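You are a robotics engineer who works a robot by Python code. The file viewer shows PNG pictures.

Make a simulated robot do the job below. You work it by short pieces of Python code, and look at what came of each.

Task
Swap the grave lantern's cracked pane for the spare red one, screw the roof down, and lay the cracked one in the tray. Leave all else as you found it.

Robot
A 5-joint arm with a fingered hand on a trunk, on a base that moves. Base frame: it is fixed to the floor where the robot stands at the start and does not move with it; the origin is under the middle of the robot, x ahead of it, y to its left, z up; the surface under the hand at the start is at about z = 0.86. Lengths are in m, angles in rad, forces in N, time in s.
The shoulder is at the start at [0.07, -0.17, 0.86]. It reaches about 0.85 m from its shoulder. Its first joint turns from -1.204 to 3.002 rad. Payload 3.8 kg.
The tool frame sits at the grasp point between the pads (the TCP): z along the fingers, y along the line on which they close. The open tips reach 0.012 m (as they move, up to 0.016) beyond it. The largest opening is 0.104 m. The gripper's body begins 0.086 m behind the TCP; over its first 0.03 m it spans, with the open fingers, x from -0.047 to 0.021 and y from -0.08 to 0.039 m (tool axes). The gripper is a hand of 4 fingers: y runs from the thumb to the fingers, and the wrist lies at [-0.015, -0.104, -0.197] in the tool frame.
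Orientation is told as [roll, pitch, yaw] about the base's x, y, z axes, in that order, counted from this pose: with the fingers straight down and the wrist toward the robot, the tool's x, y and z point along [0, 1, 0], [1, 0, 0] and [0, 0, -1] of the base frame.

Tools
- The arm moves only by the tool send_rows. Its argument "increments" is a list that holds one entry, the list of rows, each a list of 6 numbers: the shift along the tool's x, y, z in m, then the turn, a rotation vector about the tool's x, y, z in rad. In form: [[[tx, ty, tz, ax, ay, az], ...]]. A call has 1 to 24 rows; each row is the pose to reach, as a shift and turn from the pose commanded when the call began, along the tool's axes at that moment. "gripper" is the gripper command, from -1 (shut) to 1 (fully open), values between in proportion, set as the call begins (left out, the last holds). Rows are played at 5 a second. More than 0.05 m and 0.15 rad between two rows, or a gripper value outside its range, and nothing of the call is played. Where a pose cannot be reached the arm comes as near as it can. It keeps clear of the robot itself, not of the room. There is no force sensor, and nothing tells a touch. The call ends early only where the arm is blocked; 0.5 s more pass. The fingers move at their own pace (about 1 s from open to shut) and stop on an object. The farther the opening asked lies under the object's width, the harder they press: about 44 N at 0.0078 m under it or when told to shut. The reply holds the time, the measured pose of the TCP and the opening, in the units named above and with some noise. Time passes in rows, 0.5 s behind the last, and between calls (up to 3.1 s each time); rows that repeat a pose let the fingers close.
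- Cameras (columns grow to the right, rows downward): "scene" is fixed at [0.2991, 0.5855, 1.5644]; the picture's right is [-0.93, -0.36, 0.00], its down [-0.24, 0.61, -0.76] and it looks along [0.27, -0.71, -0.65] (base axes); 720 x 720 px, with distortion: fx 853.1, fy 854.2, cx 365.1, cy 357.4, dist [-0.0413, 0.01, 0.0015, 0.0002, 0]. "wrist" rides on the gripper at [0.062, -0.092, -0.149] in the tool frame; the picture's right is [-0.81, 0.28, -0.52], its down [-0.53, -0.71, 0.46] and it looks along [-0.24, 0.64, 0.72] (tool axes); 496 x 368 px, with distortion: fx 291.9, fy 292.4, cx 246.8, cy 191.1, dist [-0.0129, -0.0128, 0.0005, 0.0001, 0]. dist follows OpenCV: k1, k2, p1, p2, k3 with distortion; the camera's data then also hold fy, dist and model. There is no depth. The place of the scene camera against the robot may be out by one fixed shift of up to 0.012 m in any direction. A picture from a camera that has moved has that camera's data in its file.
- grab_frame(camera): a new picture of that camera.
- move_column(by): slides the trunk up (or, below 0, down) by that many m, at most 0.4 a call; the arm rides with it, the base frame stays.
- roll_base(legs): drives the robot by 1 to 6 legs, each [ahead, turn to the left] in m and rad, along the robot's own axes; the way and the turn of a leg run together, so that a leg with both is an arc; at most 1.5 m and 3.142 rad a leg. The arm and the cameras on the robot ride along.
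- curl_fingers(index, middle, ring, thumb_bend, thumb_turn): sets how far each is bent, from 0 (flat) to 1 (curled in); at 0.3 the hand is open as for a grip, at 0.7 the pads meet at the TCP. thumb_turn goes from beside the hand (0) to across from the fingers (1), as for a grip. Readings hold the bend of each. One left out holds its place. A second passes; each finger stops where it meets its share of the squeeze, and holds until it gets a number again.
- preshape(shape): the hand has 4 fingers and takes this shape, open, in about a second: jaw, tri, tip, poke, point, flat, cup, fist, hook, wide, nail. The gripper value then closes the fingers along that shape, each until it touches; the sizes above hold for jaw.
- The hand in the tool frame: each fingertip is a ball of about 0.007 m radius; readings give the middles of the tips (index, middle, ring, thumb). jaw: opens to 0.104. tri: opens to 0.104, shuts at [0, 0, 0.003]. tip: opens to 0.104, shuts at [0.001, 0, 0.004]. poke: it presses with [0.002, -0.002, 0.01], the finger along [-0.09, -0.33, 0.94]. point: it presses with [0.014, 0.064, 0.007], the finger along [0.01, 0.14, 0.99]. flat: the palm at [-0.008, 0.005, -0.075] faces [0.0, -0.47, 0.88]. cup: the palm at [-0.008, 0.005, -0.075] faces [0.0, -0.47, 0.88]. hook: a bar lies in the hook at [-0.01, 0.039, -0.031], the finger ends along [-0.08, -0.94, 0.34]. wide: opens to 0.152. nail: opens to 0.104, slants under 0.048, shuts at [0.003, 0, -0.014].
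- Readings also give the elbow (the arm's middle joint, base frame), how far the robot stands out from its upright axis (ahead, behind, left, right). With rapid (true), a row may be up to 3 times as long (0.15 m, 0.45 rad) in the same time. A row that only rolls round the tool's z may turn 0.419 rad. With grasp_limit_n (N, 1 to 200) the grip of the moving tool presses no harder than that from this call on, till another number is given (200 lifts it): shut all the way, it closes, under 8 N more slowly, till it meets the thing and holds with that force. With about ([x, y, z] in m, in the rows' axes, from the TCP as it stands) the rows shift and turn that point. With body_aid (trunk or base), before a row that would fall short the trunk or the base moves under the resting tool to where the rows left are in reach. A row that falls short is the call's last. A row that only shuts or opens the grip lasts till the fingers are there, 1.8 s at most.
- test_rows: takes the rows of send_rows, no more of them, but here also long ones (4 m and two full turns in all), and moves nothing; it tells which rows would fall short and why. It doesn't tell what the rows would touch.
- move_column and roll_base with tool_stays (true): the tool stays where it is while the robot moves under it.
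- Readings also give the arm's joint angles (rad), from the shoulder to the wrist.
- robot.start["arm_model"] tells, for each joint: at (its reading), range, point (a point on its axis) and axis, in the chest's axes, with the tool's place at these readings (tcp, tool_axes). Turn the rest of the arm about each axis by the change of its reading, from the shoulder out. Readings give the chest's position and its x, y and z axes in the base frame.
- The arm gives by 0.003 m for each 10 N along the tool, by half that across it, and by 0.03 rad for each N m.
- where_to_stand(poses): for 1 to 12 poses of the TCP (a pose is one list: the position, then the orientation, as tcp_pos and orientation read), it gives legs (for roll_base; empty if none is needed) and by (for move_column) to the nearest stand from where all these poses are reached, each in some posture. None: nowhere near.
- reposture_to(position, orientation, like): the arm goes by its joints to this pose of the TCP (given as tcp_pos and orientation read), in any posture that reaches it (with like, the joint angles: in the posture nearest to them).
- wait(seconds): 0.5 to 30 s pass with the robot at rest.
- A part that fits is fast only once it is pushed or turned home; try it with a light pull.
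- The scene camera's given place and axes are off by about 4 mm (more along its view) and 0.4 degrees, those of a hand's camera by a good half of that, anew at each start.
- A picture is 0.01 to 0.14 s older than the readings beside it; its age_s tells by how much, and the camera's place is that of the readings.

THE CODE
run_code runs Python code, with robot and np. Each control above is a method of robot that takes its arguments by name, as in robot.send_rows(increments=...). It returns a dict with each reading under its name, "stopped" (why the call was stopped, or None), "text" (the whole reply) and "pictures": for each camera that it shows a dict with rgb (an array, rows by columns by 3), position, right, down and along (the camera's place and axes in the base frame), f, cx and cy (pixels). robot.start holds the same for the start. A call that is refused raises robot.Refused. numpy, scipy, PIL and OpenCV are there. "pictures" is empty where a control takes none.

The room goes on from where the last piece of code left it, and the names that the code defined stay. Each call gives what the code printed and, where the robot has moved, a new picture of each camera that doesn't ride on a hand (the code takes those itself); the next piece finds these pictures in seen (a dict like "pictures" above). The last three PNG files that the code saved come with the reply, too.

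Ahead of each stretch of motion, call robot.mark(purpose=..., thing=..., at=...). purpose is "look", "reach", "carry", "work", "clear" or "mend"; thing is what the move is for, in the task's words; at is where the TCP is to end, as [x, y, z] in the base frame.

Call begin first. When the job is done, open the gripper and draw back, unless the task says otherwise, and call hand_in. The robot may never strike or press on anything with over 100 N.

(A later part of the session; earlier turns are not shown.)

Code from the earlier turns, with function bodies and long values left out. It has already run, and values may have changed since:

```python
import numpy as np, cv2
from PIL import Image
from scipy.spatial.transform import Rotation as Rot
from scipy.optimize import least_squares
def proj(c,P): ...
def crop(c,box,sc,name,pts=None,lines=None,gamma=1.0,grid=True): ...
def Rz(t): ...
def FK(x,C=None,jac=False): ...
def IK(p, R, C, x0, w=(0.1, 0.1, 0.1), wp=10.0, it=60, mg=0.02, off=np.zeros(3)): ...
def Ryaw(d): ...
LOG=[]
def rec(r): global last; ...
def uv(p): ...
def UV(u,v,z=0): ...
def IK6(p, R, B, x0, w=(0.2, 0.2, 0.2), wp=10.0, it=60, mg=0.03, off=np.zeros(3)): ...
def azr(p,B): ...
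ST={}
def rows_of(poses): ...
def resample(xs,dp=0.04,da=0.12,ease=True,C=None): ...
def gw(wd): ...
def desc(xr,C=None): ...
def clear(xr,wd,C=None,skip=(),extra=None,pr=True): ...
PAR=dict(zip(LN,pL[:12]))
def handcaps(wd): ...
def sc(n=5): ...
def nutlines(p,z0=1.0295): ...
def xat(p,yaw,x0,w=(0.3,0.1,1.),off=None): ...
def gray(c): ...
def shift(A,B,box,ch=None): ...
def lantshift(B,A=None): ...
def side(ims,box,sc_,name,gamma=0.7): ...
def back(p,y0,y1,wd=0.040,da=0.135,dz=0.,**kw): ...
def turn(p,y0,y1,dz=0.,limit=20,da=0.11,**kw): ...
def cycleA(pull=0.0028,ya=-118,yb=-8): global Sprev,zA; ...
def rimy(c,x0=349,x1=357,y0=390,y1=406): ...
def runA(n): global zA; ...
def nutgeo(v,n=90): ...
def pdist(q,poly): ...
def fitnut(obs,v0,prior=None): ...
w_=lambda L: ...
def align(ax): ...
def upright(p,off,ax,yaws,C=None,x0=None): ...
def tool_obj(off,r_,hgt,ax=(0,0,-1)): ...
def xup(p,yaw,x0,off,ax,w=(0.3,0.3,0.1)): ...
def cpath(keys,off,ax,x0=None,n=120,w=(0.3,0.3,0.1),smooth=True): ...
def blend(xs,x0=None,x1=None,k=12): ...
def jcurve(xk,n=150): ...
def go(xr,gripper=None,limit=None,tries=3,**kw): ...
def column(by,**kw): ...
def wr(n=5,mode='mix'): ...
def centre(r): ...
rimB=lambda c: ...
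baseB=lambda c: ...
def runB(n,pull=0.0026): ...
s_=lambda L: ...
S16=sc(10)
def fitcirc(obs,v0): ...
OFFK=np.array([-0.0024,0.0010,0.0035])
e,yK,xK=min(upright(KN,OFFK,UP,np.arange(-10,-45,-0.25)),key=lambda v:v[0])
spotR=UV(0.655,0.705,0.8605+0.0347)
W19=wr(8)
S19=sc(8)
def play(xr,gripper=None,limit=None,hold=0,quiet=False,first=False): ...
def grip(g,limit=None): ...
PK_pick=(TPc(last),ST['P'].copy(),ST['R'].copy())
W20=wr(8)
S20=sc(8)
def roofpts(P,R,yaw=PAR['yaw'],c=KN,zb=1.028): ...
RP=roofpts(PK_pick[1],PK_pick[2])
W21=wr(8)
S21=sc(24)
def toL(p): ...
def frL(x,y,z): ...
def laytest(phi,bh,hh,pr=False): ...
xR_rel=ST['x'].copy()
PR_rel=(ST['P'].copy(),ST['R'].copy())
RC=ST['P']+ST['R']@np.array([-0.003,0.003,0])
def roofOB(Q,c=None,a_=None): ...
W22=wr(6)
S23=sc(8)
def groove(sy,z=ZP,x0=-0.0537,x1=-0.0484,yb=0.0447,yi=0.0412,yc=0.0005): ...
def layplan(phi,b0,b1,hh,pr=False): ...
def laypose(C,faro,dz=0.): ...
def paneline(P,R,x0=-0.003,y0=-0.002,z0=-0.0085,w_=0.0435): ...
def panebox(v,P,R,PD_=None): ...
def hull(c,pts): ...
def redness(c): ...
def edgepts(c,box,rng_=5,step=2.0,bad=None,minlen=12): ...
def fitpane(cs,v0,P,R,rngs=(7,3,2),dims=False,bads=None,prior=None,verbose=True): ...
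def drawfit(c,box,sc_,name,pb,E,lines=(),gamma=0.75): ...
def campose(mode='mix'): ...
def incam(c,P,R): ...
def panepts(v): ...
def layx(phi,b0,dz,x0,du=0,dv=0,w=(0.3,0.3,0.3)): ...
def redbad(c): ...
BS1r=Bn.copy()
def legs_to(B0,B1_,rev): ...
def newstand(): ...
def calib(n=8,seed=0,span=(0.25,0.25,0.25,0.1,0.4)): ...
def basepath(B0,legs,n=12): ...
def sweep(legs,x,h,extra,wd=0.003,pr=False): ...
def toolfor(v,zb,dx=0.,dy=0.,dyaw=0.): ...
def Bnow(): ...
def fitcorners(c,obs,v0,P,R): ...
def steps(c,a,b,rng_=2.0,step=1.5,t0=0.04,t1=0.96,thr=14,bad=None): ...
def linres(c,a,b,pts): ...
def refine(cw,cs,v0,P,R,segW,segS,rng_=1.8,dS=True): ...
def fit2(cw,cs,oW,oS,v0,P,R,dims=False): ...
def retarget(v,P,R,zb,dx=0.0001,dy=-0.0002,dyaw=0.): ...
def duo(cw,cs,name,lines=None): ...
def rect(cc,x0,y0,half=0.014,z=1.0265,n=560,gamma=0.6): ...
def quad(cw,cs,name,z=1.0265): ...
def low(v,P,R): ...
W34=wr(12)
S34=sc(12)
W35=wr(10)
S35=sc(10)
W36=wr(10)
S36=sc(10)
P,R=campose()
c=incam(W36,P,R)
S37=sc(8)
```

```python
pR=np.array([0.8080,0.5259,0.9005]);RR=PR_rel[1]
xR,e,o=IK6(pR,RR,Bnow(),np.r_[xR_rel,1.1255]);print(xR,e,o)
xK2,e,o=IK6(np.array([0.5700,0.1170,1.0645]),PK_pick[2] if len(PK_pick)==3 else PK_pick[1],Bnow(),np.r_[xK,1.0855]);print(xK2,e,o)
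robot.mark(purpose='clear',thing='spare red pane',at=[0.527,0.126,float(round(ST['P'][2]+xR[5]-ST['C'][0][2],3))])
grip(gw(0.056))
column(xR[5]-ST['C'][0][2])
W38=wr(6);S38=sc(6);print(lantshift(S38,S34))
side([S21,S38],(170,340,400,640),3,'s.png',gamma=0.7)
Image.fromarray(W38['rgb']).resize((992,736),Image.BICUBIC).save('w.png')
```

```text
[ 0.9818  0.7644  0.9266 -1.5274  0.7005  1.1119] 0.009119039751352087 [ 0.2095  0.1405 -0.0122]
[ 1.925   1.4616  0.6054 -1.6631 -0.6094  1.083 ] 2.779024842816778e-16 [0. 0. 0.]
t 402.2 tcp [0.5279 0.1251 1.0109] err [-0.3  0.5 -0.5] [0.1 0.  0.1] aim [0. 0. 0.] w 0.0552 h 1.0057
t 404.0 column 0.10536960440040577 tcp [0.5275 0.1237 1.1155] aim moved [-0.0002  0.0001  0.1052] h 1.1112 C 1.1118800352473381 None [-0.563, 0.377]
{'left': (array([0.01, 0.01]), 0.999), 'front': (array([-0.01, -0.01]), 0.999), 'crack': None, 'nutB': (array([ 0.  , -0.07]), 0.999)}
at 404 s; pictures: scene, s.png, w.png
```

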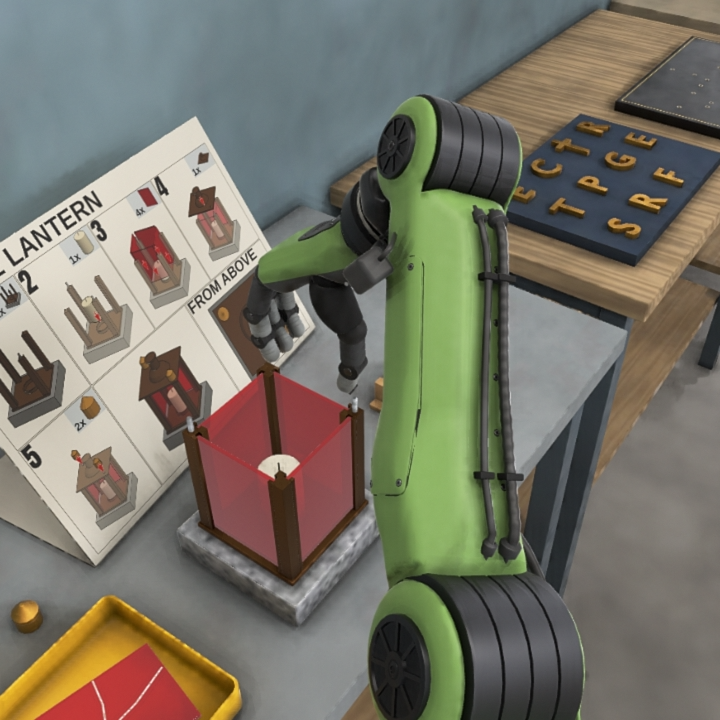

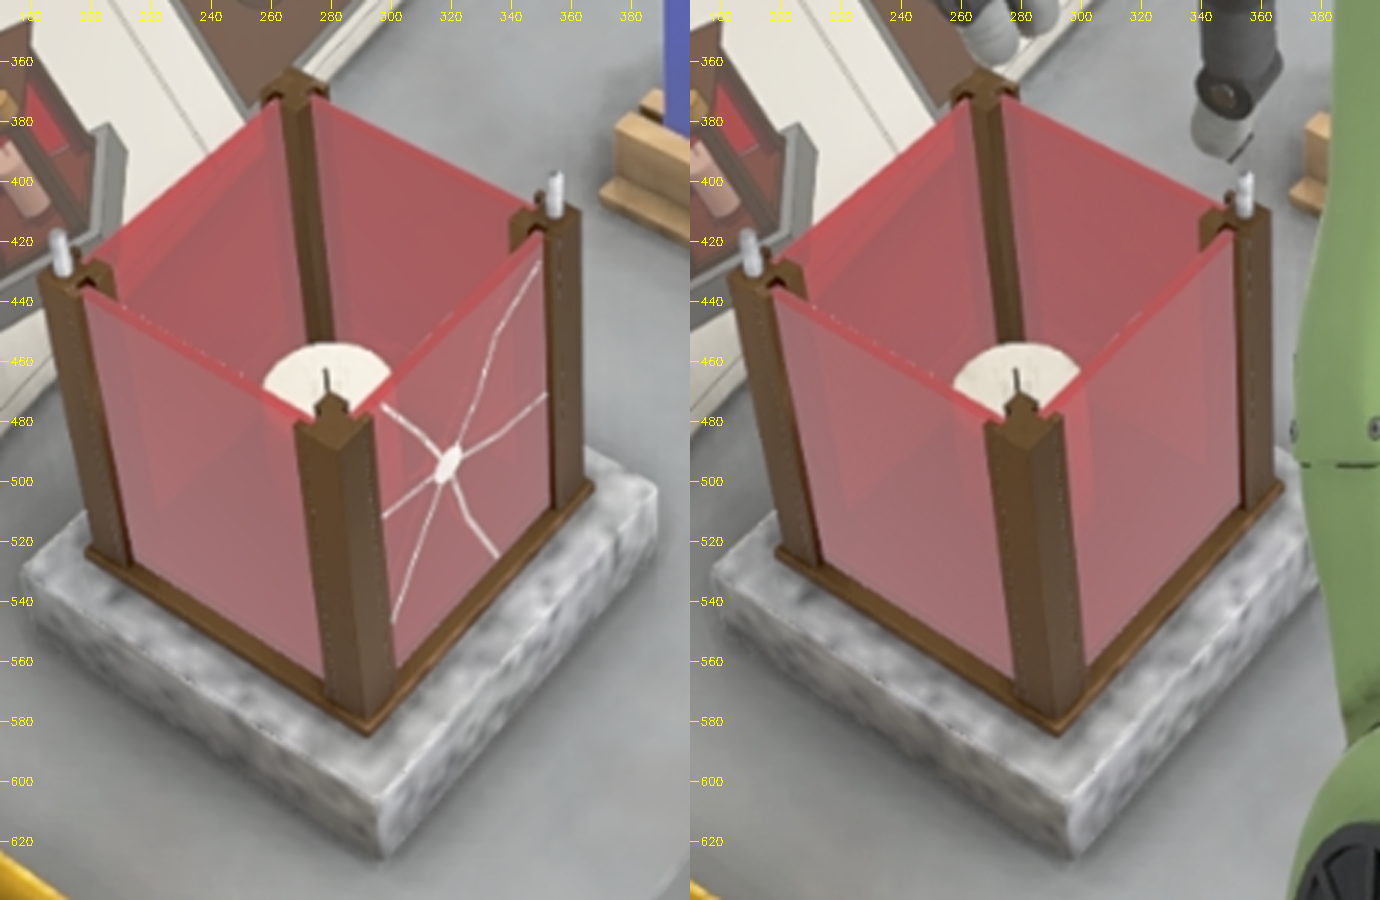

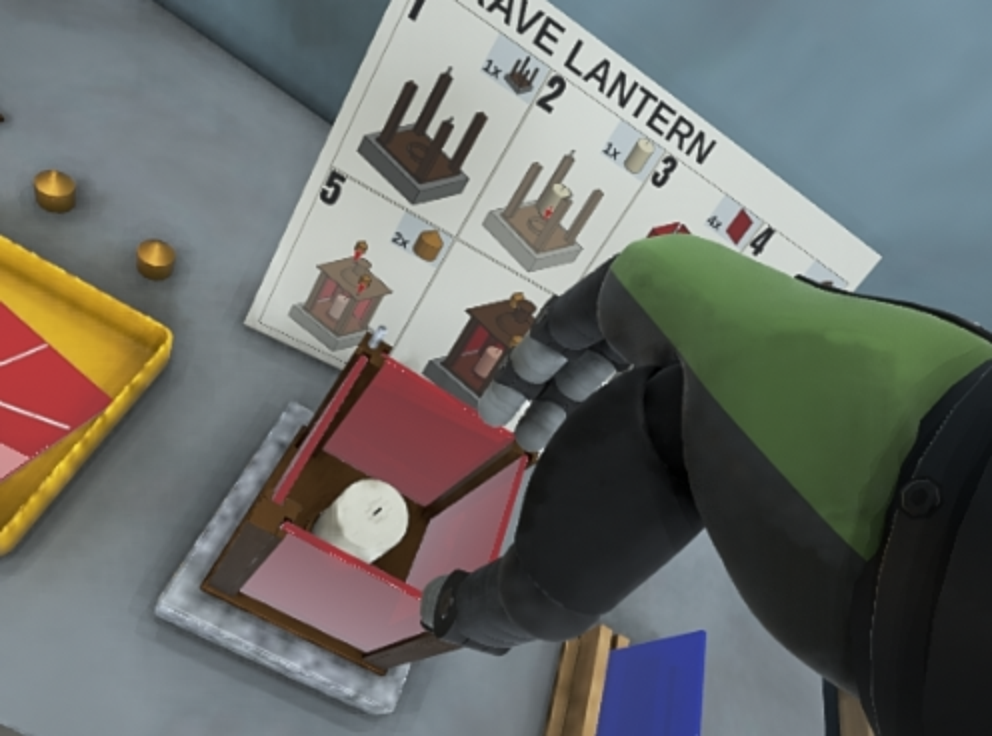

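```python
print(azr(pR,Bnow()),azr(pR,BS1r))
for h in (1.06,1.08,1.10,ST['C'][0][2],1.125,1.14,1.16):
    C=(np.r_[ST['C'][0][:2],h],ST['C'][1]);x,e,o=IK(pR,RR,C,xR_rel,w=(0.3,0.3,0.3),wp=30);print(round(h,3),x,round(e,5),np.degrees(o))
xRg,e,o=IK(pR,RR,ST['C'],xR_rel,w=(0.3,0.3,0.3),wp=30)
def above(x,dz,yaw=None):
    P_,R_=FK(x,ST['C']);xx,e,o=IK(P_+[0,0,dz],R_,ST['C'],x,w=(0.3,0.3,0.3),wp=30);return xx
for dz in (0.02,0.04,0.06,0.1): desc([above(xRg,dz)])
crop(W22,(0,0,496,368),2,'w.png');crop(W21,(0,0,496,368),2,'w1.png')
```

```text
(np.float64(-7.164279284186417), np.float64(0.6886240651157549)) (np.float64(-7.407586974347327), np.float64(0.6850863165410219))
1.06 [ 1.1062  0.7739  0.9029 -1.5558  0.6296] 2e-05 [ 0.0485  2.9086 -1.7545]
1.08 [ 1.0694  0.7684  0.8947 -1.5308  0.6519] 1e-05 [ 0.1124  2.1888 -1.3211]
1.1 [ 1.0344  0.7623  0.8837 -1.5023  0.6739] 1e-05 [ 0.1373  1.5953 -0.9636]
1.112 [ 1.0147  0.7583  0.8756 -1.4837  0.6867] 1e-05 [ 0.1388  1.3033 -0.7877]
1.125 [ 0.9938  0.7536  0.8653 -1.4616  0.7005] 1e-05 [ 0.1332  1.0336 -0.625 ]
1.14 [ 0.9714  0.748   0.8514 -1.4344  0.7159] 0.0 [ 0.1219  0.793  -0.4799]
1.16 [ 0.944   0.7399  0.8291 -1.3945  0.7354] 0.0 [ 0.1084  0.5844 -0.354 ]
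[ 1.05  0.76  0.89 -1.51  0.66] tcp [0.808 0.526 0.92 ] uv [0.655 0.707] rpy [  2.   0. -36.] elb [0.3  0.64 1.02] wr [0.55 0.73 1.12]
[ 1.09  0.77  0.9  -1.54  0.64] tcp [0.808 0.526 0.94 ] uv [0.655 0.707] rpy [  2.   0. -36.] elb [0.3  0.65 1.02] wr [0.55 0.72 1.14]
[ 1.12  0.78  0.9  -1.57  0.62] tcp [0.808 0.526 0.96 ] uv [0.655 0.707] rpy [  3.   0. -35.] elb [0.3  0.65 1.03] wr [0.55 0.72 1.16]
[ 1.2   0.78  0.91 -1.6   0.57] tcp [0.808 0.526 1.   ] uv [0.655 0.707] rpy [  5.  -0. -34.] elb [0.31 0.65 1.05] wr [0.54 0.71 1.2 ]
at 404 s; pictures: w.png, w1.png
```

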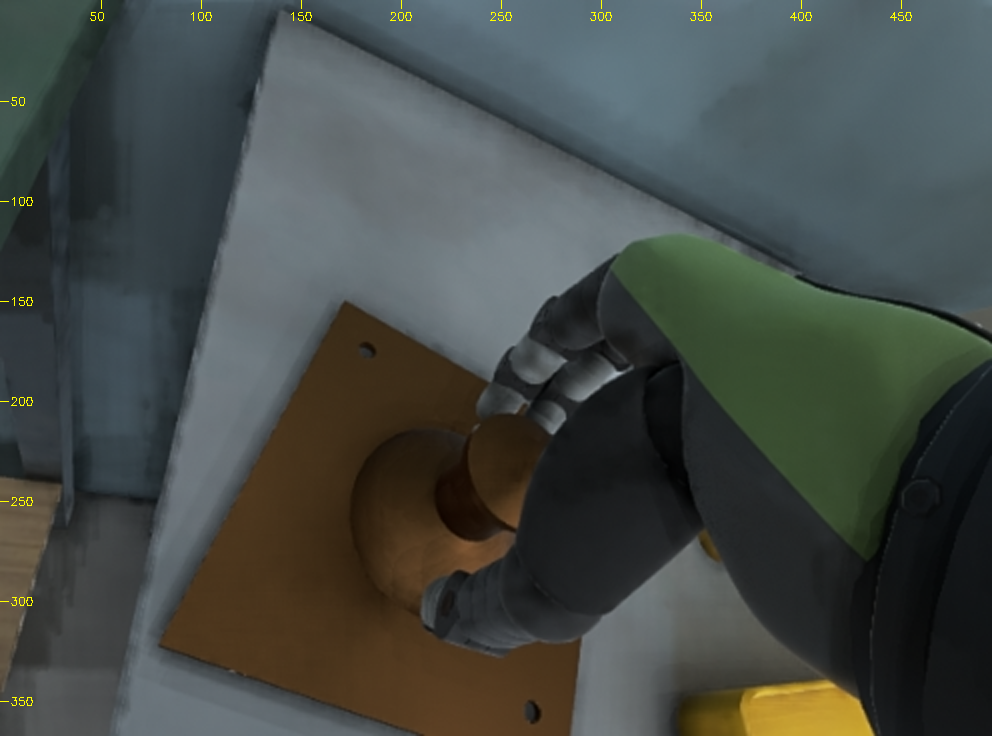

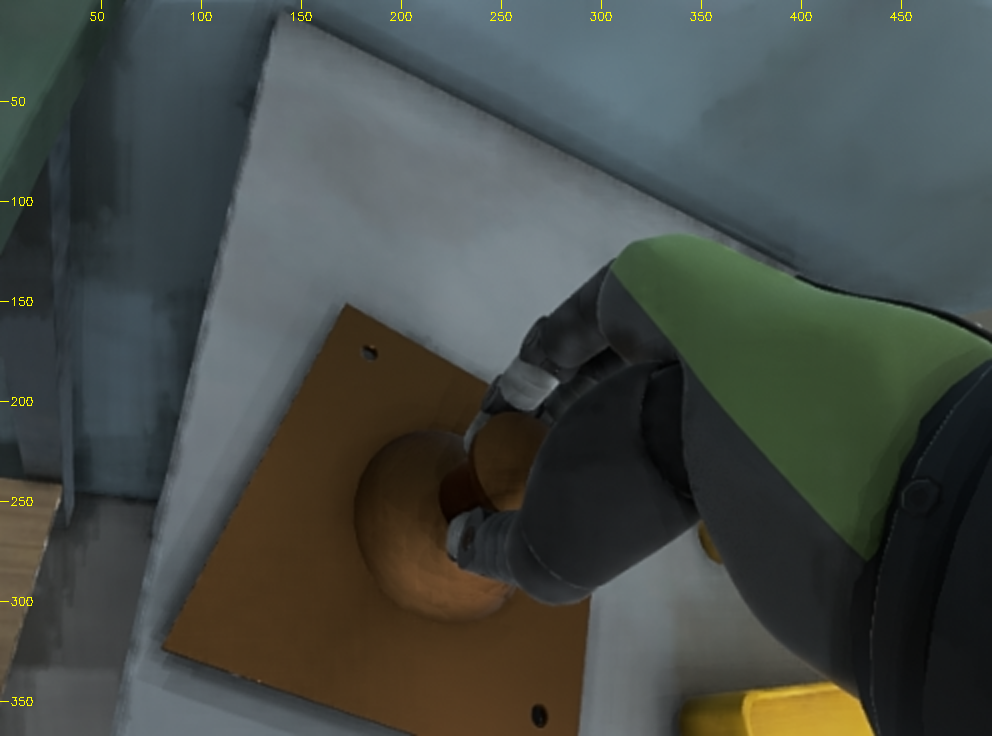

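```python
xRg,e,o=IK(pR,RR,ST['C'],xR_rel,w=(0.3,0.3,1),wp=30);print(xRg,np.degrees(o))
xa=[above(xRg,dz) for dz in (0.075,0.04,0.018)]
xm=(ST['x']+xa[0])/2;Pm_,Rm_=FK(xm,ST['C']);print(Pm_,uv(Pm_))
xm,e,o=IK(UV(0.585,0.50,1.075),Rm_,ST['C'],xm,w=(0.05,0.05,0.3),wp=30)
xs=list(resample(jcurve([ST['x'],xm]+xa+[xRg]),dp=0.026,da=0.12))
desc(xs[::2]+[xs[-1]]);print(len(xs));clear(xs[:-3],0.056,skip=('red',));clear(xs[-3:],0.056,skip=('red',))
```

```text
[ 1.0136  0.7587  0.877  -1.4857  0.7011] [ 0.1833  1.7174 -0.0932]
[0.7091 0.2984 1.1355] [0.6146 0.4627 1.1355]
[ 1.96  1.46  0.75 -1.86 -0.68] tcp [0.536 0.133 1.122] uv [0.487 0.26 ] rpy [  0.   1. -14.] elb [0.24 0.42 1.15] wr [0.39 0.24 1.32]
[ 1.82  1.39  0.79 -1.88 -0.55] tcp [0.568 0.169 1.134] uv [0.51  0.303] rpy [ -3.   5. -17.] elb [0.26 0.45 1.16] wr [0.42 0.3  1.34]
[ 1.69  1.32  0.82 -1.9  -0.42] tcp [0.601 0.208 1.134] uv [0.532 0.348] rpy [ -6.   7. -20.] elb [0.27 0.47 1.15] wr [0.45 0.36 1.34]
[ 1.58  1.25  0.85 -1.9  -0.3 ] tcp [0.631 0.247 1.125] uv [0.552 0.394] rpy [ -8.   8. -22.] elb [0.29 0.5  1.14] wr [0.48 0.42 1.34]
[ 1.48  1.18  0.87 -1.91 -0.17] tcp [0.658 0.286 1.107] uv [0.568 0.438] rpy [-10.   9. -25.] elb [0.3  0.52 1.13] wr [0.5  0.47 1.32]
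[ 1.4   1.12  0.88 -1.91 -0.05] tcp [0.681 0.325 1.085] uv [0.581 0.482] rpy [-10.  10. -27.] elb [0.3  0.54 1.12] wr [0.52 0.52 1.3 ]
[ 1.34  1.05  0.89 -1.9   0.08] tcp [0.702 0.364 1.062] uv [0.592 0.525] rpy [-10.  11. -30.] elb [0.31 0.56 1.1 ] wr [0.53 0.56 1.27]
[ 1.3   0.98  0.9  -1.85  0.21] tcp [0.728 0.404 1.043] uv [0.607 0.569] rpy [ -8.   9. -32.] elb [0.31 0.59 1.09] wr [0.54 0.6  1.25]
[ 1.26  0.91  0.9  -1.79  0.33] tcp [0.755 0.443 1.027] uv [0.623 0.614] rpy [ -4.   6. -33.] elb [0.31 0.61 1.08] wr [0.55 0.64 1.23]
[ 1.23  0.85  0.9  -1.71  0.46] tcp [0.781 0.483 1.01 ] uv [0.639 0.659] rpy [ -0.   3. -34.] elb [0.31 0.63 1.06] wr [0.55 0.68 1.21]
[ 1.18  0.79  0.91 -1.61  0.59] tcp [0.804 0.52  0.987] uv [0.652 0.701] rpy [  4.   1. -35.] elb [0.31 0.64 1.05] wr [0.55 0.71 1.18]
[ 1.08  0.77  0.9  -1.54  0.66] tcp [0.808 0.526 0.938] uv [0.655 0.707] rpy [  3.   0. -36.] elb [0.3  0.65 1.02] wr [0.55 0.72 1.14]
[ 1.01  0.76  0.88 -1.49  0.7 ] tcp [0.808 0.526 0.9  ] uv [0.655 0.707] rpy [  2.   0. -37.] elb [0.29 0.64 1.01] wr [0.55 0.73 1.1 ]
[ 1.01  0.76  0.88 -1.49  0.7 ] tcp [0.808 0.526 0.9  ] uv [0.655 0.707] rpy [  2.   0. -37.] elb [0.29 0.64 1.01] wr [0.55 0.73 1.1 ]
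25
clear {'roofT': (0.0319, 21, 5)}
clear {'roofT': (0.0075, 1, 5), 'table': (0.0286, 2, 5), 'green': (0.0473, 2, 12)}
at 404 s; pictures: none, as the robot has not moved
```

```python
xRg,e,o=IK(pR,RR,ST['C'],xR_rel,w=(0.3,0.3,0.3),wp=30)
xa=[above(xRg,dz) for dz in (0.075,0.04,0.018)]
xs=list(resample(jcurve([ST['x'],xm]+xa+[xRg]),dp=0.027,da=0.12));print(len(xs))
t=robot.test_rows(increments=[rows_of([FK(x,ST['C']) for x in xs[:24]])]);print(t['text'][:60])
robot.mark(purpose='reach',thing='roof',at=[0.808,0.526,0.9])
go(xs)
W39=wr(8);side([W22,W39],(60,130,330,368),3,'w.png',gamma=0.6)
print(shift(W22,W39,(160,145,205,190)),shift(W22,W39,(70,300,120,340)),shift(W22,W39,(250,340,295,366)),shift(W22,W39,(215,215,255,275)))
```

```text
24
every row is in reach
fingertips at the last pose, as now be
t 409.7 tcp [0.8093 0.526  0.9006] err [1.3 0.1 0.1] [-0.1  0.2 -0. ] aim [-0.  0. -0.] w 0.0558 h 1.1111
(array([2.77, 4.36]), 0.998) (array([2.73, 2.58]), 0.986) (array([2.53, 4.  ]), 0.995) (array([0.1 , 2.63]), 0.977)
at 410 s; pictures: scene, w.png
```

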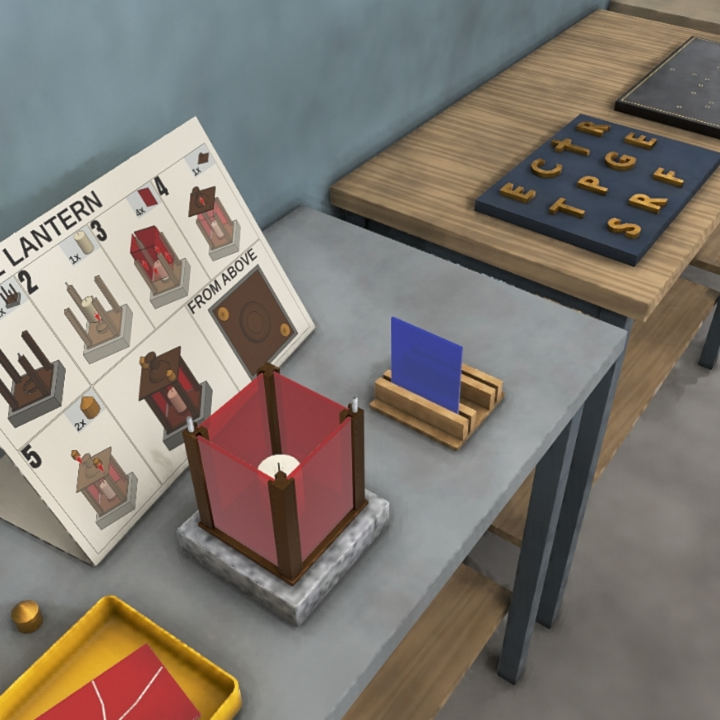

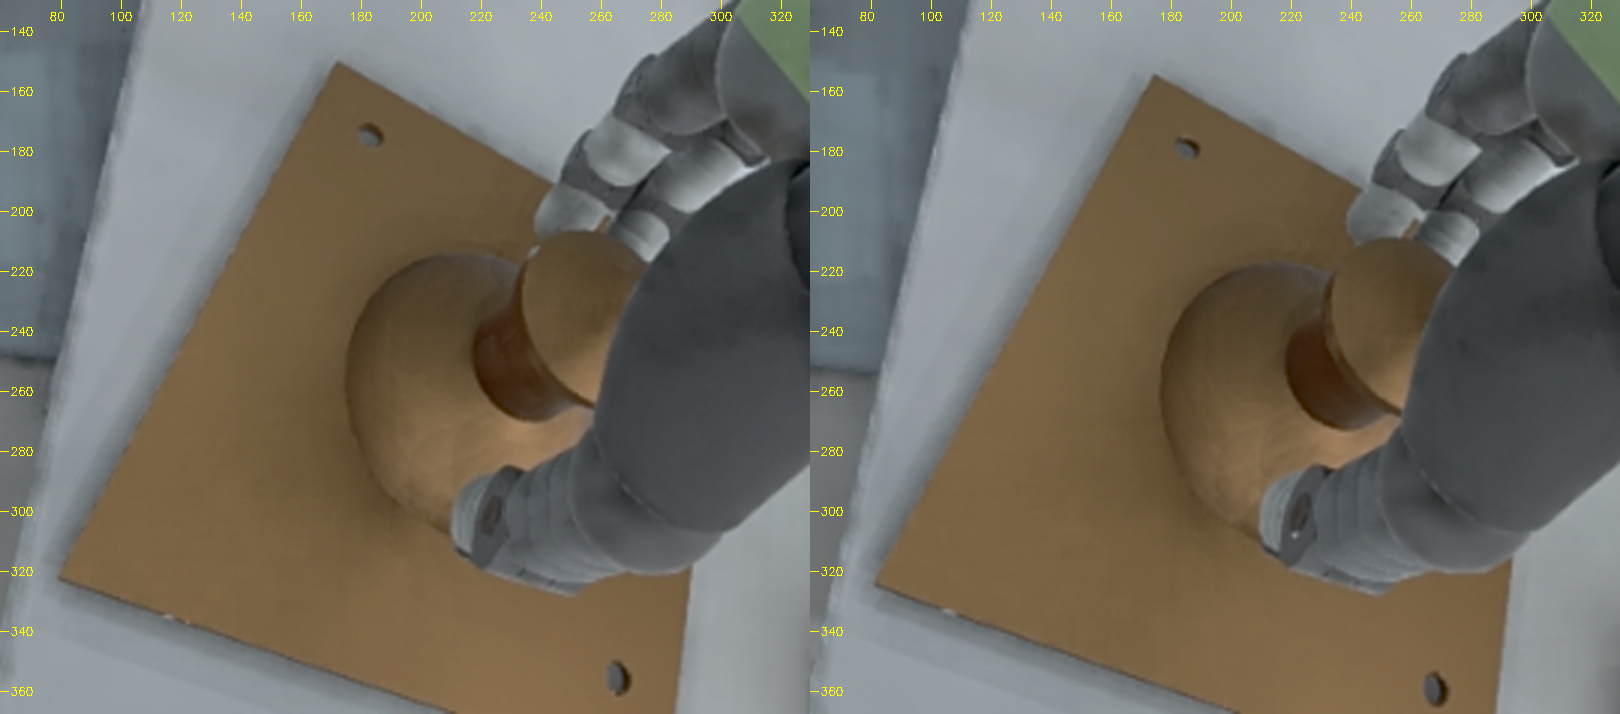

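```python
robot.mark(purpose='reach',thing='roof',at=[0.808,0.526,0.9])
grip(-1,25)
W40=wr(8);side([W21,W40],(60,130,330,368),3,'w.png',gamma=0.6);print(last['fingertips'])
pH=FK(xK2[:5],ST['C'])[0];print(pH)
xb=[above(ST['x'],dz) for dz in (0.02,0.05)]
xm=(xK2[:5]+xb[1])/2;Pm_,Rm_=FK(xm,ST['C'])
xm,e,o=IK(UV(0.585,0.50,1.075),Ryaw(-28),ST['C'],xm,w=(0.3,0.3,0.1),wp=30)
xn,e,o=IK(UV(0.54,0.33,1.122),Ryaw(-22),ST['C'],xK2[:5],w=(0.3,0.3,0.1),wp=30)
xs=list(resample(jcurve([ST['x']]+xb+[xm,xn,above(xK2[:5],0.015),xK2[:5]]),dp=0.024,da=0.11))
desc(xs[::2]+[xs[-1]]);print(len(xs));clear(xs[2:],0.02,skip=('red','roofT'),extra=RP)
```

```text
t 412.0 tcp [0.8092 0.5261 0.9001] err [ 1.2  0.2 -0.4] [-0.1  0.2 -0. ] aim [0. 0. 0.] w 0.0203 h 1.1111
[[0.006, 0.0175, 0.0043], [-0.0104, 0.0195, 0.0044], [-0.0281, 0.0138, -0.0001], [0.0001, -0.0163, 0.0031]]
[0.57   0.117  1.0934]
[ 1.03  0.76  0.88 -1.5   0.67] tcp [0.808 0.526 0.912] uv [0.655 0.707] rpy [  2.   0. -36.] elb [0.3  0.64 1.01] wr [0.55 0.73 1.11]
[ 1.12  0.78  0.91 -1.58  0.62] tcp [0.805 0.522 0.958] uv [0.653 0.703] rpy [  3.   0. -36.] elb [0.3  0.64 1.03] wr [0.55 0.72 1.16]
[ 1.14  0.84  0.94 -1.68  0.59] tcp [0.786 0.488 0.985] uv [0.642 0.665] rpy [  1.   2. -38.] elb [0.31 0.63 1.04] wr [0.55 0.69 1.18]
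[ 1.15  0.91  0.98 -1.77  0.57] tcp [0.764 0.452 1.006] uv [0.63  0.625] rpy [ -1.   3. -42.] elb [0.31 0.61 1.05] wr [0.54 0.66 1.21]
[ 1.16  0.97  1.01 -1.85  0.55] tcp [0.74  0.416 1.027] uv [0.616 0.584] rpy [ -3.   3. -46.] elb [0.31 0.58 1.06] wr [0.53 0.63 1.23]
[ 1.18  1.04  1.04 -1.91  0.52] tcp [0.715 0.381 1.048] uv [0.6   0.545] rpy [ -4.   4. -49.] elb [0.3  0.56 1.07] wr [0.52 0.59 1.25]
[ 1.2   1.11  1.05 -1.96  0.48] tcp [0.692 0.347 1.071] uv [0.586 0.506] rpy [ -4.   4. -51.] elb [0.3  0.54 1.09] wr [0.51 0.56 1.28]
[ 1.29  1.17  1.01 -1.95  0.35] tcp [0.674 0.312 1.098] uv [0.577 0.467] rpy [ -4.   4. -48.] elb [0.3  0.52 1.1 ] wr [0.5  0.52 1.3 ]
[ 1.46  1.22  0.91 -1.92  0.09] tcp [0.653 0.275 1.119] uv [0.566 0.426] rpy [ -3.   6. -39.] elb [0.29 0.51 1.13] wr [0.49 0.46 1.33]
[ 1.66  1.27  0.79 -1.87 -0.21] tcp [0.631 0.238 1.128] uv [0.553 0.385] rpy [ -1.   7. -27.] elb [0.28 0.49 1.15] wr [0.47 0.39 1.34]
[ 1.84  1.33  0.68 -1.81 -0.48] tcp [0.609 0.198 1.124] uv [0.542 0.341] rpy [  1.   5. -16.] elb [0.27 0.47 1.16] wr [0.45 0.33 1.33]
[ 1.9   1.39  0.67 -1.75 -0.56] tcp [0.589 0.155 1.118] uv [0.533 0.295] rpy [  0.   1. -17.] elb [0.26 0.44 1.16] wr [0.43 0.28 1.32]
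[ 1.92  1.46  0.64 -1.67 -0.61] tcp [0.569 0.116 1.105] uv [0.524 0.251] rpy [ -1.  -1. -19.] elb [0.24 0.42 1.15] wr [0.41 0.25 1.3 ]
[ 1.92  1.46  0.61 -1.66 -0.61] tcp [0.57  0.117 1.093] uv [0.524 0.253] rpy [  0.  -0. -19.] elb [0.24 0.42 1.15] wr [0.42 0.25 1.29]
26
clear {'studA': (0.0136, 23, 14), 'studB': (0.0136, 23, 21), 'body': (0.0284, 23, 15), 'tray': (0.0396, 0, 15), 'green': (0.0545, 0, 14), 'table': (0.0565, 0, 21), 'nutA': (0.0579, 2, 21)}
at 412 s; pictures: scene, w.png
```

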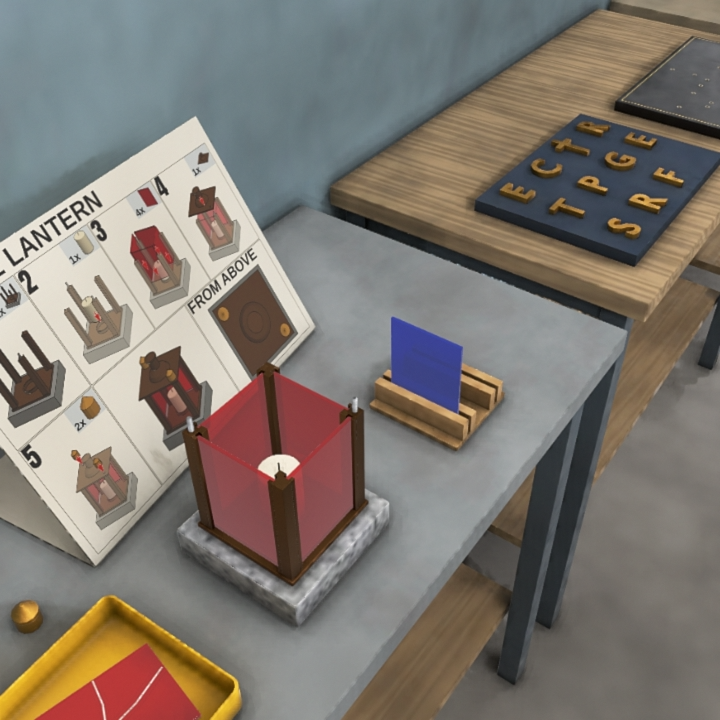

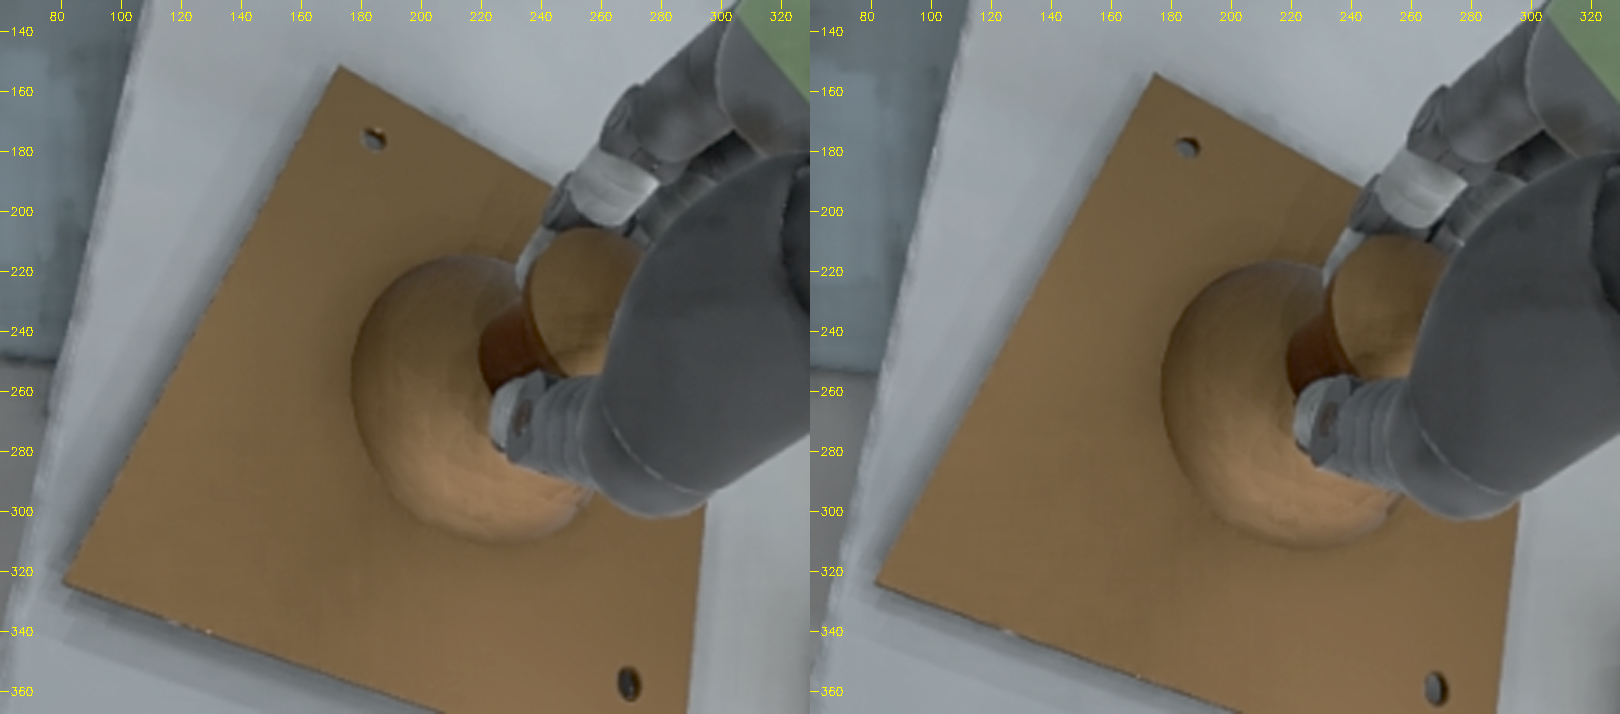

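```python
def multi(items,name,sc_=12,half=18,gamma=0.6,ncol=4,**kw):
    o=[]
    for cc,(x,y) in items:
        H_,W_=cc['rgb'].shape[:2];x0=int(min(max(round(x)-half,0),W_-2*half));y0=int(min(max(round(y)-half,0),H_-2*half))
        crop(cc,(x0,y0,x0+2*half,y0+2*half),sc_,'t.png',gamma=gamma,**kw);o.append(np.array(Image.open('t.png')))
    import os;os.remove('t.png')
    while len(o)%ncol: o.append(o[0]*0)
    Image.fromarray(np.vstack([np.hstack(o[i:i+ncol]) for i in range(0,len(o),ncol)])).save(name)
pts=[(174,153),(184,177),(82,322),(268,356)]
multi([(w_,q) for w_ in (W19,W20,W40) for q in pts],'a.png',sc_=11,half=16)
side([S16,S19,S20],(150,320,400,540),2.5,'s.png',gamma=0.7)
print(PAR)
```

```text
{'cx': np.float64(0.5709629829569085), 'cy': np.float64(0.11412929645398116), 'yaw': np.float64(-0.24957504368314176), 'hr': np.float64(0.06725532921809016), 'zr': np.float64(1.0298472297803118), 'hb': np.float64(0.05844806631374474), 'zb': np.float64(0.9005942112168691), 'hs': np.float64(0.07388797255375346), 'zs': np.float64(0.8946896100916564), 'hn': np.float64(0.050606907275656046), 'zn': np.float64(1.0595515942787395), 'zt': np.float64(0.861262620899197)}
at 412 s; pictures: a.png, s.png
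```

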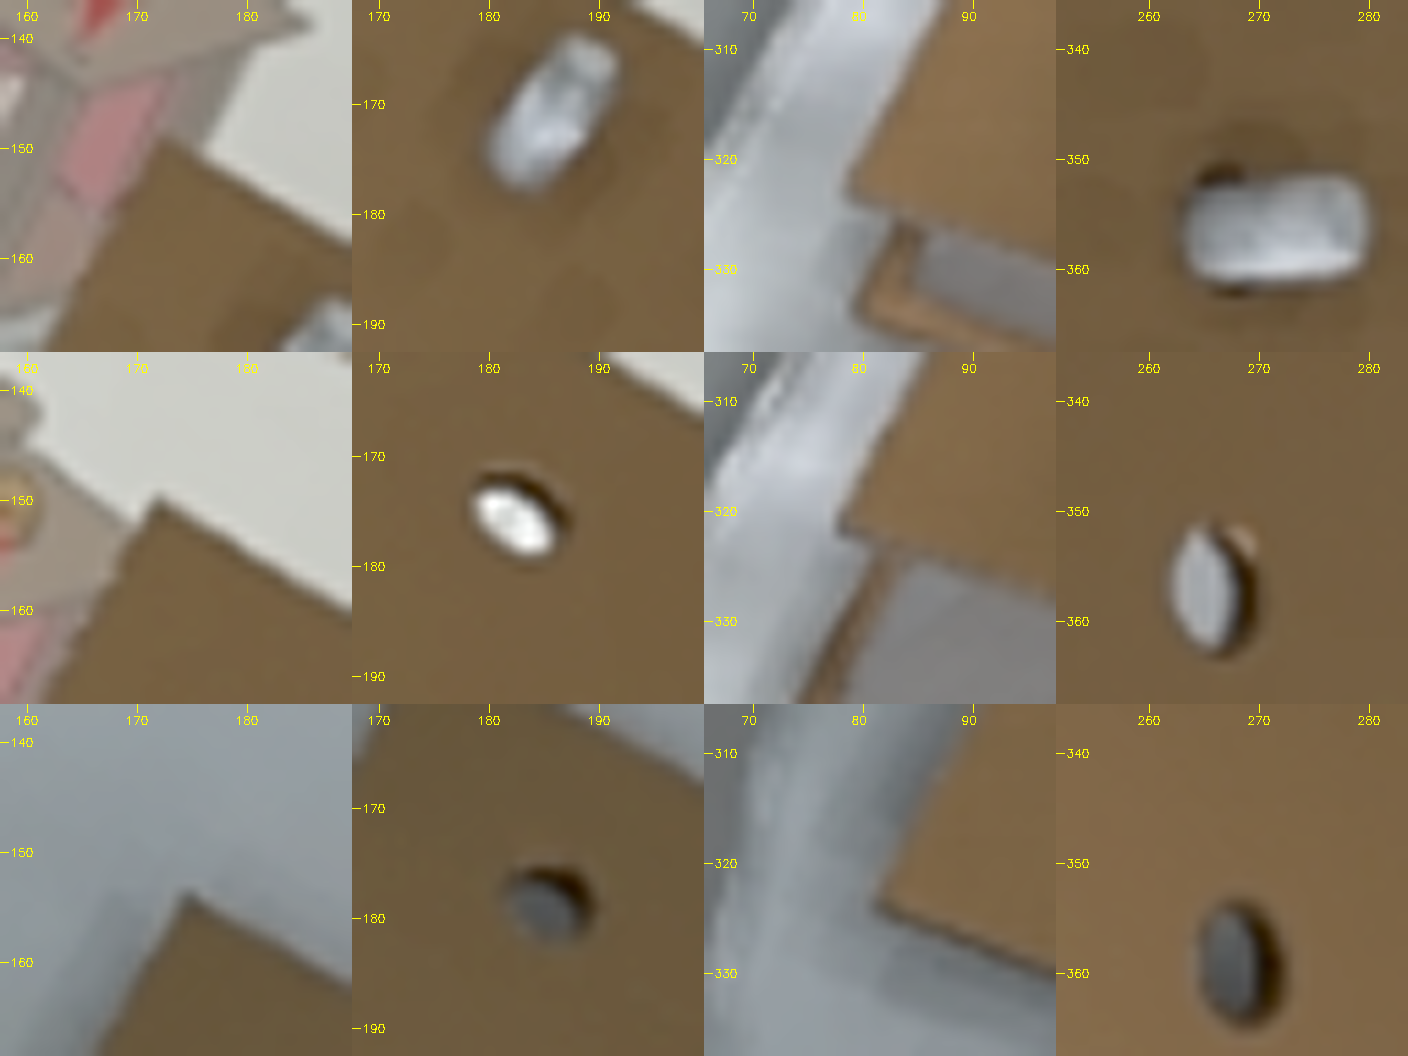

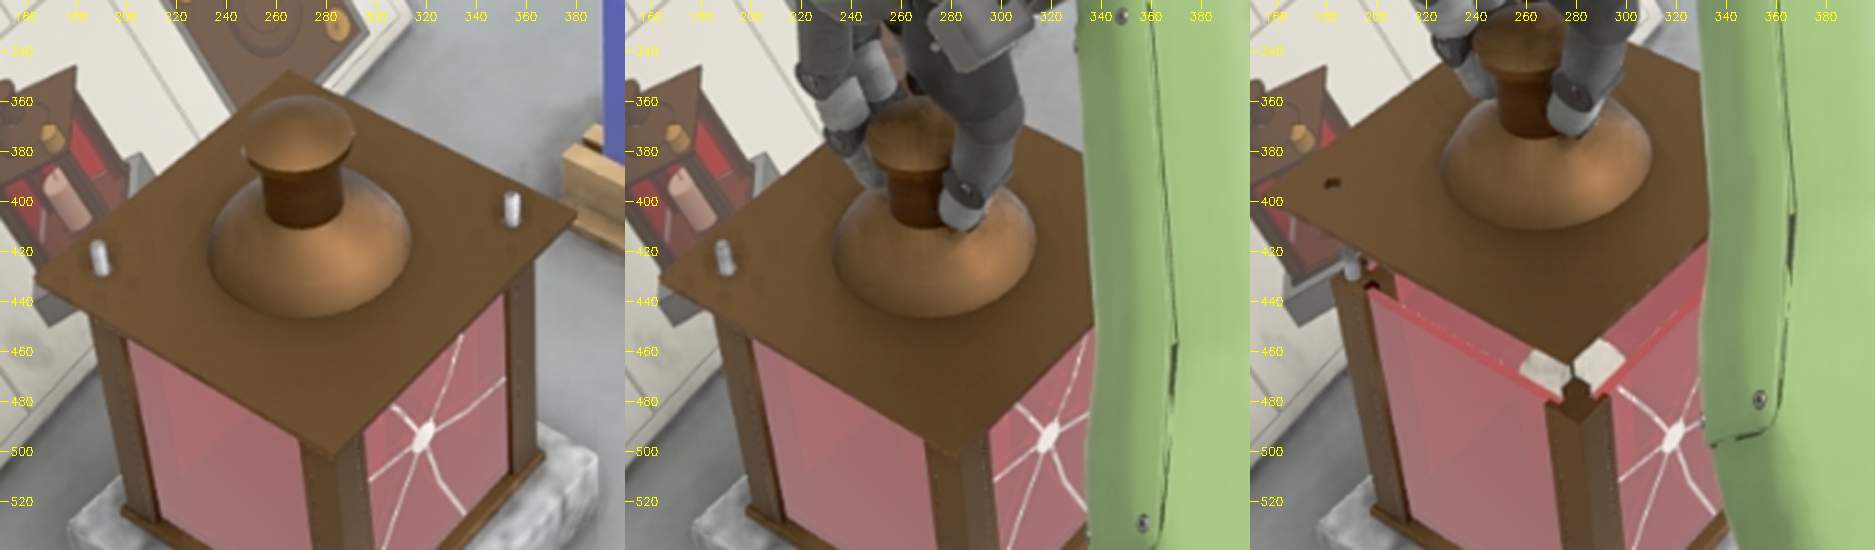

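```python
ZR=1.0297
SA,SB=toL([0.5090,0.0780,0]),toL([0.6326,0.1515,0]);print(SA,SB)
CEN=(SA+SB)/2
RM={'cB':[.0673,.0673,0],'hB':[.0508,.0508,0],'cN':[-.0673,.0673,0],'hA':[-.0508,-.0508,0],'cA':[-.0673,-.0673,0],'cF':[.0673,-.0673,0]}
def roofW(u,names,dz=0):
    """u: offset from the seat in the lantern frame (x,y,z, rx,ry,rz)"""
    Rr=Rot.from_rotvec(u[3:6]).as_matrix()
    return np.array([frL(*(CEN+[0,0,ZR]+u[:3]+Rr@(np.array(RM[n] if isinstance(n,str) else n,float)+[0,0,dz]))) for n in names])
def fitroof(obs,u0,prior=None,pr=True):
    def rs(u):
        return np.concatenate([(proj(cc,roofW(u,list(o)))-np.array(list(o.values()))).ravel() for cc,o in obs]+([prior(u)] if prior else []))
    f=least_squares(rs,u0,x_scale=[.001]*3+[.01]*3)
    if pr: print('u mm',(f.x[:3]*1000).round(2),'deg',np.degrees(f.x[3:]).round(2),'res',f.fun.round(1))
    return f.x
f19=dict(cB=(172.3,148.8),hB=(183.3,174.6),cN=(78.4,323.0),hA=(267.2,356.6))
f20=dict(cB=(172.0,149.5),hB=(182.9,175.4),cN=(77.7,321.2),hA=(266.1,357.2))
f40=dict(cB=(174.7,152.3),hB=(185.5,178.7),cN=(81.2,323.6),hA=(268.4,359.2))
P0_,R0_=np.array([0.5697,0.1169,1.0643]),PK_pick[2]
for w_,f_ in [(W19,f19),(W20,f20),(W40,f40)]: u40=fitroof([(incam(w_,P0_,R0_),f_)],np.zeros(6))
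print(proj(S16,roofW(np.zeros(6),list(RM))).round(1))
crop(S16,(150,335,400,515),5,'s.png',gamma=0.7,lines=[roofW(np.zeros(6),['cB','cN','cA','cF','cB'])],pts=roofW(np.zeros(6),['hA','hB']))
```

```text
[-0.0511 -0.0503  0.    ] [0.0505 0.0514 0.    ]
u mm [ 1.2   0.45 -0.23] deg [-0.2  -0.43  0.31] res [-0.2  0.4  0.2 -0.5  0.   0.  -0.1  0.1]
u mm [ 1.    0.77 -0.92] deg [ 0.95  1.31 -0.1 ] res [-0.1  0.5  0.1 -0.6  0.   0.  -0.1  0.1]
u mm [ 0.69 -1.89 -1.99] deg [-0.72  0.28 -0.43] res [-0.1  0.8  0.1 -1.1  0.1  0.1 -0.1  0.1]
[[163.3 431. ]
 [190.5 427.8]
 [283.1 502. ]
 [354.6 408.5]
 [380.6 405.4]
 [265.4 348.7]]
at 412 s; pictures: s.png
```

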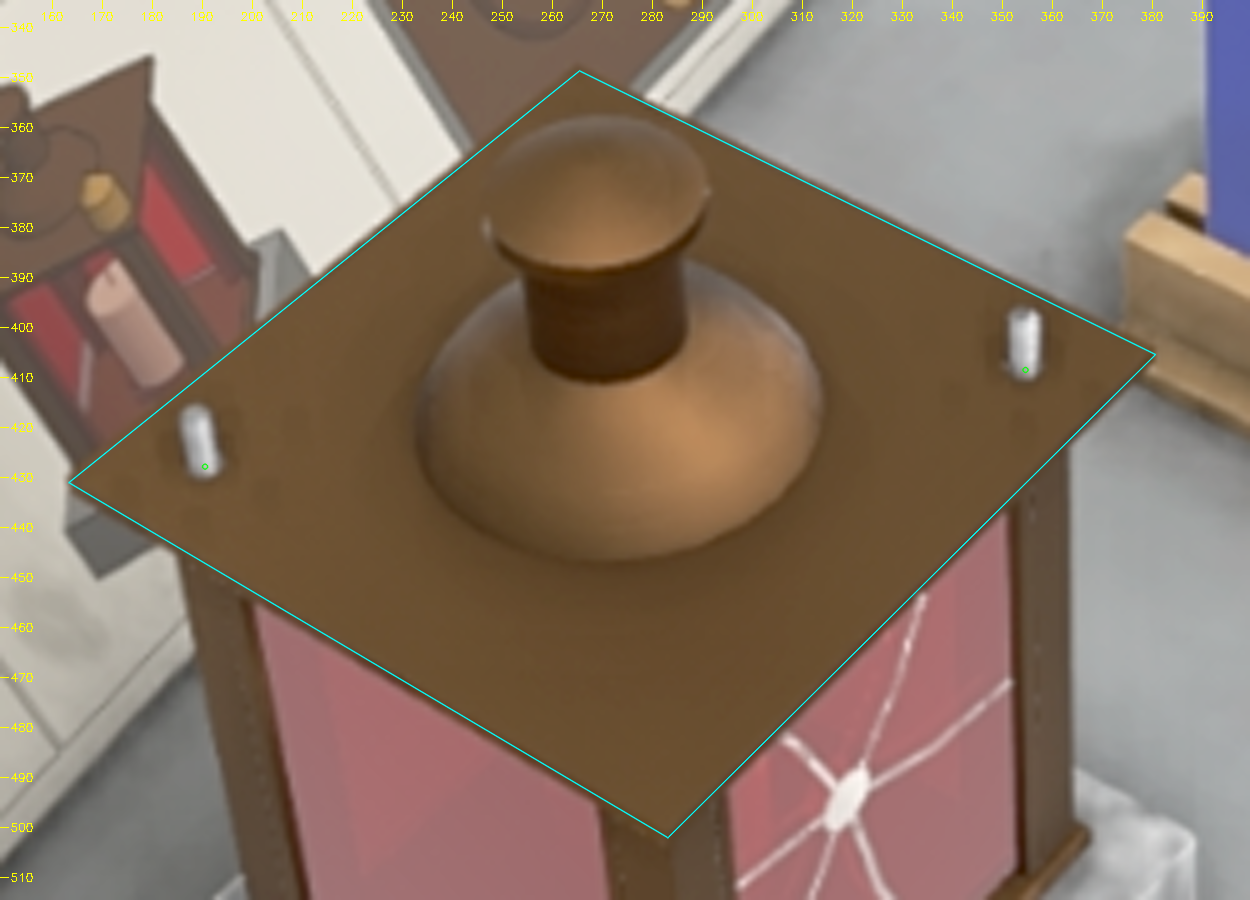

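```python
pT=P0_+Rz(PAR['yaw'])@[0.0003,0.002,0.0015];RT=Rz(np.radians(0.6))@R0_
xK2,e,o=IK6(pT,RT,Bnow(),xK2);print(xK2,e,o)
xb=[above(ST['x'],dz) for dz in (0.02,0.05)]
def via(f,u_,v_,z_,yaw):
    x,e,o=IK(UV(u_,v_,z_),Ryaw(yaw),ST['C'],xb[1]*(1-f)+xK2[:5]*f,w=(0.3,0.3,0.6),wp=30);return x
xs=list(resample(jcurve([ST['x']]+xb+[via(.4,0.61,0.53,1.055,-33),via(.8,0.548,0.34,1.118,-23),above(xK2[:5],0.014),xK2[:5]]),dp=0.025,da=0.11))
desc(xs[::2]+[xs[-1]]);print(len(xs));o=clear(xs[2:],0.02,skip=('red','roofT'),extra=RP)
t=robot.test_rows(increments=[rows_of([FK(x,ST['C']) for x in xs[:24]])]);print(t['text'][:60])
if min(v_[0] for v_ in o.values())>0.008 and 'every row' in t['text']:
    robot.mark(purpose='carry',thing='roof',at=[float(a) for a in pT.round(4)])
    go(xs)
    W41=wr(10);S41=sc(10);P,R=campose();c=incam(W41,P,R)
    multi([(c,q) for q in pts]+[(S41,q) for q in proj(S41,roofW(np.r_[0,0,P[2]-pT[2],0,0,0],['cB','hB','cN','cF']))],'a.png',sc_=11,half=16)
```

```text
[ 1.9293  1.4588  0.6068 -1.6686 -0.6174  1.0834] 6.843874359417885e-16 [0. 0. 0.]
[ 1.04  0.76  0.88 -1.5   0.67] tcp [0.808 0.526 0.913] uv [0.655 0.707] rpy [  2.   0. -36.] elb [0.3  0.64 1.01] wr [0.55 0.73 1.11]
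[ 1.12  0.78  0.9  -1.57  0.61] tcp [0.805 0.522 0.96 ] uv [0.653 0.703] rpy [  3.   1. -35.] elb [0.3  0.64 1.03] wr [0.55 0.72 1.16]
[ 1.18  0.84  0.9  -1.66  0.51] tcp [0.787 0.486 0.987] uv [0.644 0.664] rpy [ -1.   3. -35.] elb [0.31 0.63 1.05] wr [0.55 0.69 1.19]
[ 1.21  0.9   0.89 -1.74  0.42] tcp [0.765 0.447 1.007] uv [0.633 0.621] rpy [ -4.   5. -36.] elb [0.31 0.61 1.07] wr [0.55 0.65 1.21]
[ 1.25  0.97  0.89 -1.79  0.32] tcp [0.743 0.409 1.027] uv [0.621 0.578] rpy [ -6.   6. -36.] elb [0.31 0.59 1.08] wr [0.55 0.61 1.23]
[ 1.3   1.03  0.88 -1.82  0.22] tcp [0.724 0.371 1.05 ] uv [0.611 0.537] rpy [ -7.   7. -35.] elb [0.31 0.57 1.09] wr [0.54 0.57 1.26]
[ 1.38  1.09  0.86 -1.82  0.11] tcp [0.707 0.334 1.077] uv [0.604 0.497] rpy [ -7.   6. -33.] elb [0.3  0.55 1.11] wr [0.53 0.53 1.28]
[ 1.47  1.15  0.82 -1.82 -0.01] tcp [0.686 0.296 1.099] uv [0.593 0.455] rpy [ -5.   6. -31.] elb [0.3  0.53 1.13] wr [0.52 0.48 1.31]
[ 1.59  1.22  0.77 -1.81 -0.13] tcp [0.661 0.257 1.113] uv [0.578 0.411] rpy [ -3.   6. -28.] elb [0.29 0.51 1.14] wr [0.5  0.43 1.32]
[ 1.71  1.29  0.72 -1.8  -0.27] tcp [0.632 0.218 1.119] uv [0.56  0.366] rpy [ -0.   6. -25.] elb [0.28 0.48 1.15] wr [0.48 0.37 1.33]
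[ 1.81  1.36  0.68 -1.78 -0.41] tcp [0.603 0.179 1.118] uv [0.541 0.322] rpy [  1.   4. -22.] elb [0.26 0.46 1.16] wr [0.45 0.32 1.32]
[ 1.9   1.42  0.67 -1.72 -0.56] tcp [0.58  0.137 1.116] uv [0.529 0.275] rpy [ -0.  -0. -19.] elb [0.25 0.44 1.16] wr [0.42 0.27 1.31]
[ 1.93  1.46  0.61 -1.67 -0.62] tcp [0.57  0.119 1.094] uv [0.524 0.255] rpy [  0.  -0. -18.] elb [0.24 0.42 1.15] wr [0.42 0.25 1.29]
[ 1.93  1.46  0.61 -1.67 -0.62] tcp [0.57  0.119 1.094] uv [0.524 0.255] rpy [  0.  -0. -18.] elb [0.24 0.42 1.15] wr [0.42 0.25 1.29]
25
clear {'studB': (0.0139, 22, 21), 'studA': (0.015, 22, 14), 'body': (0.0293, 22, 15), 'tray': (0.0406, 0, 15), 'green': (0.0549, 0, 14), 'table': (0.058, 0, 21)}
every row is in reach
fingertips at the last pose, as now be
t 415.7 tcp [0.711  0.3342 1.0749] err [ 3.7  0.2 -2. ] [ 0.3 -0.2 -0.1] aim [ 0.2  0.1 -0. ] w 0.0187 h 1.1161
t 419.2 tcp [0.569  0.1183 1.0952] err [-1.5 -0.5  0.9] [-0.   0.2  0.2] aim [-0.  0.  0.] w 0.0187 h 1.1102
at 419 s; pictures: scene, a.png
```

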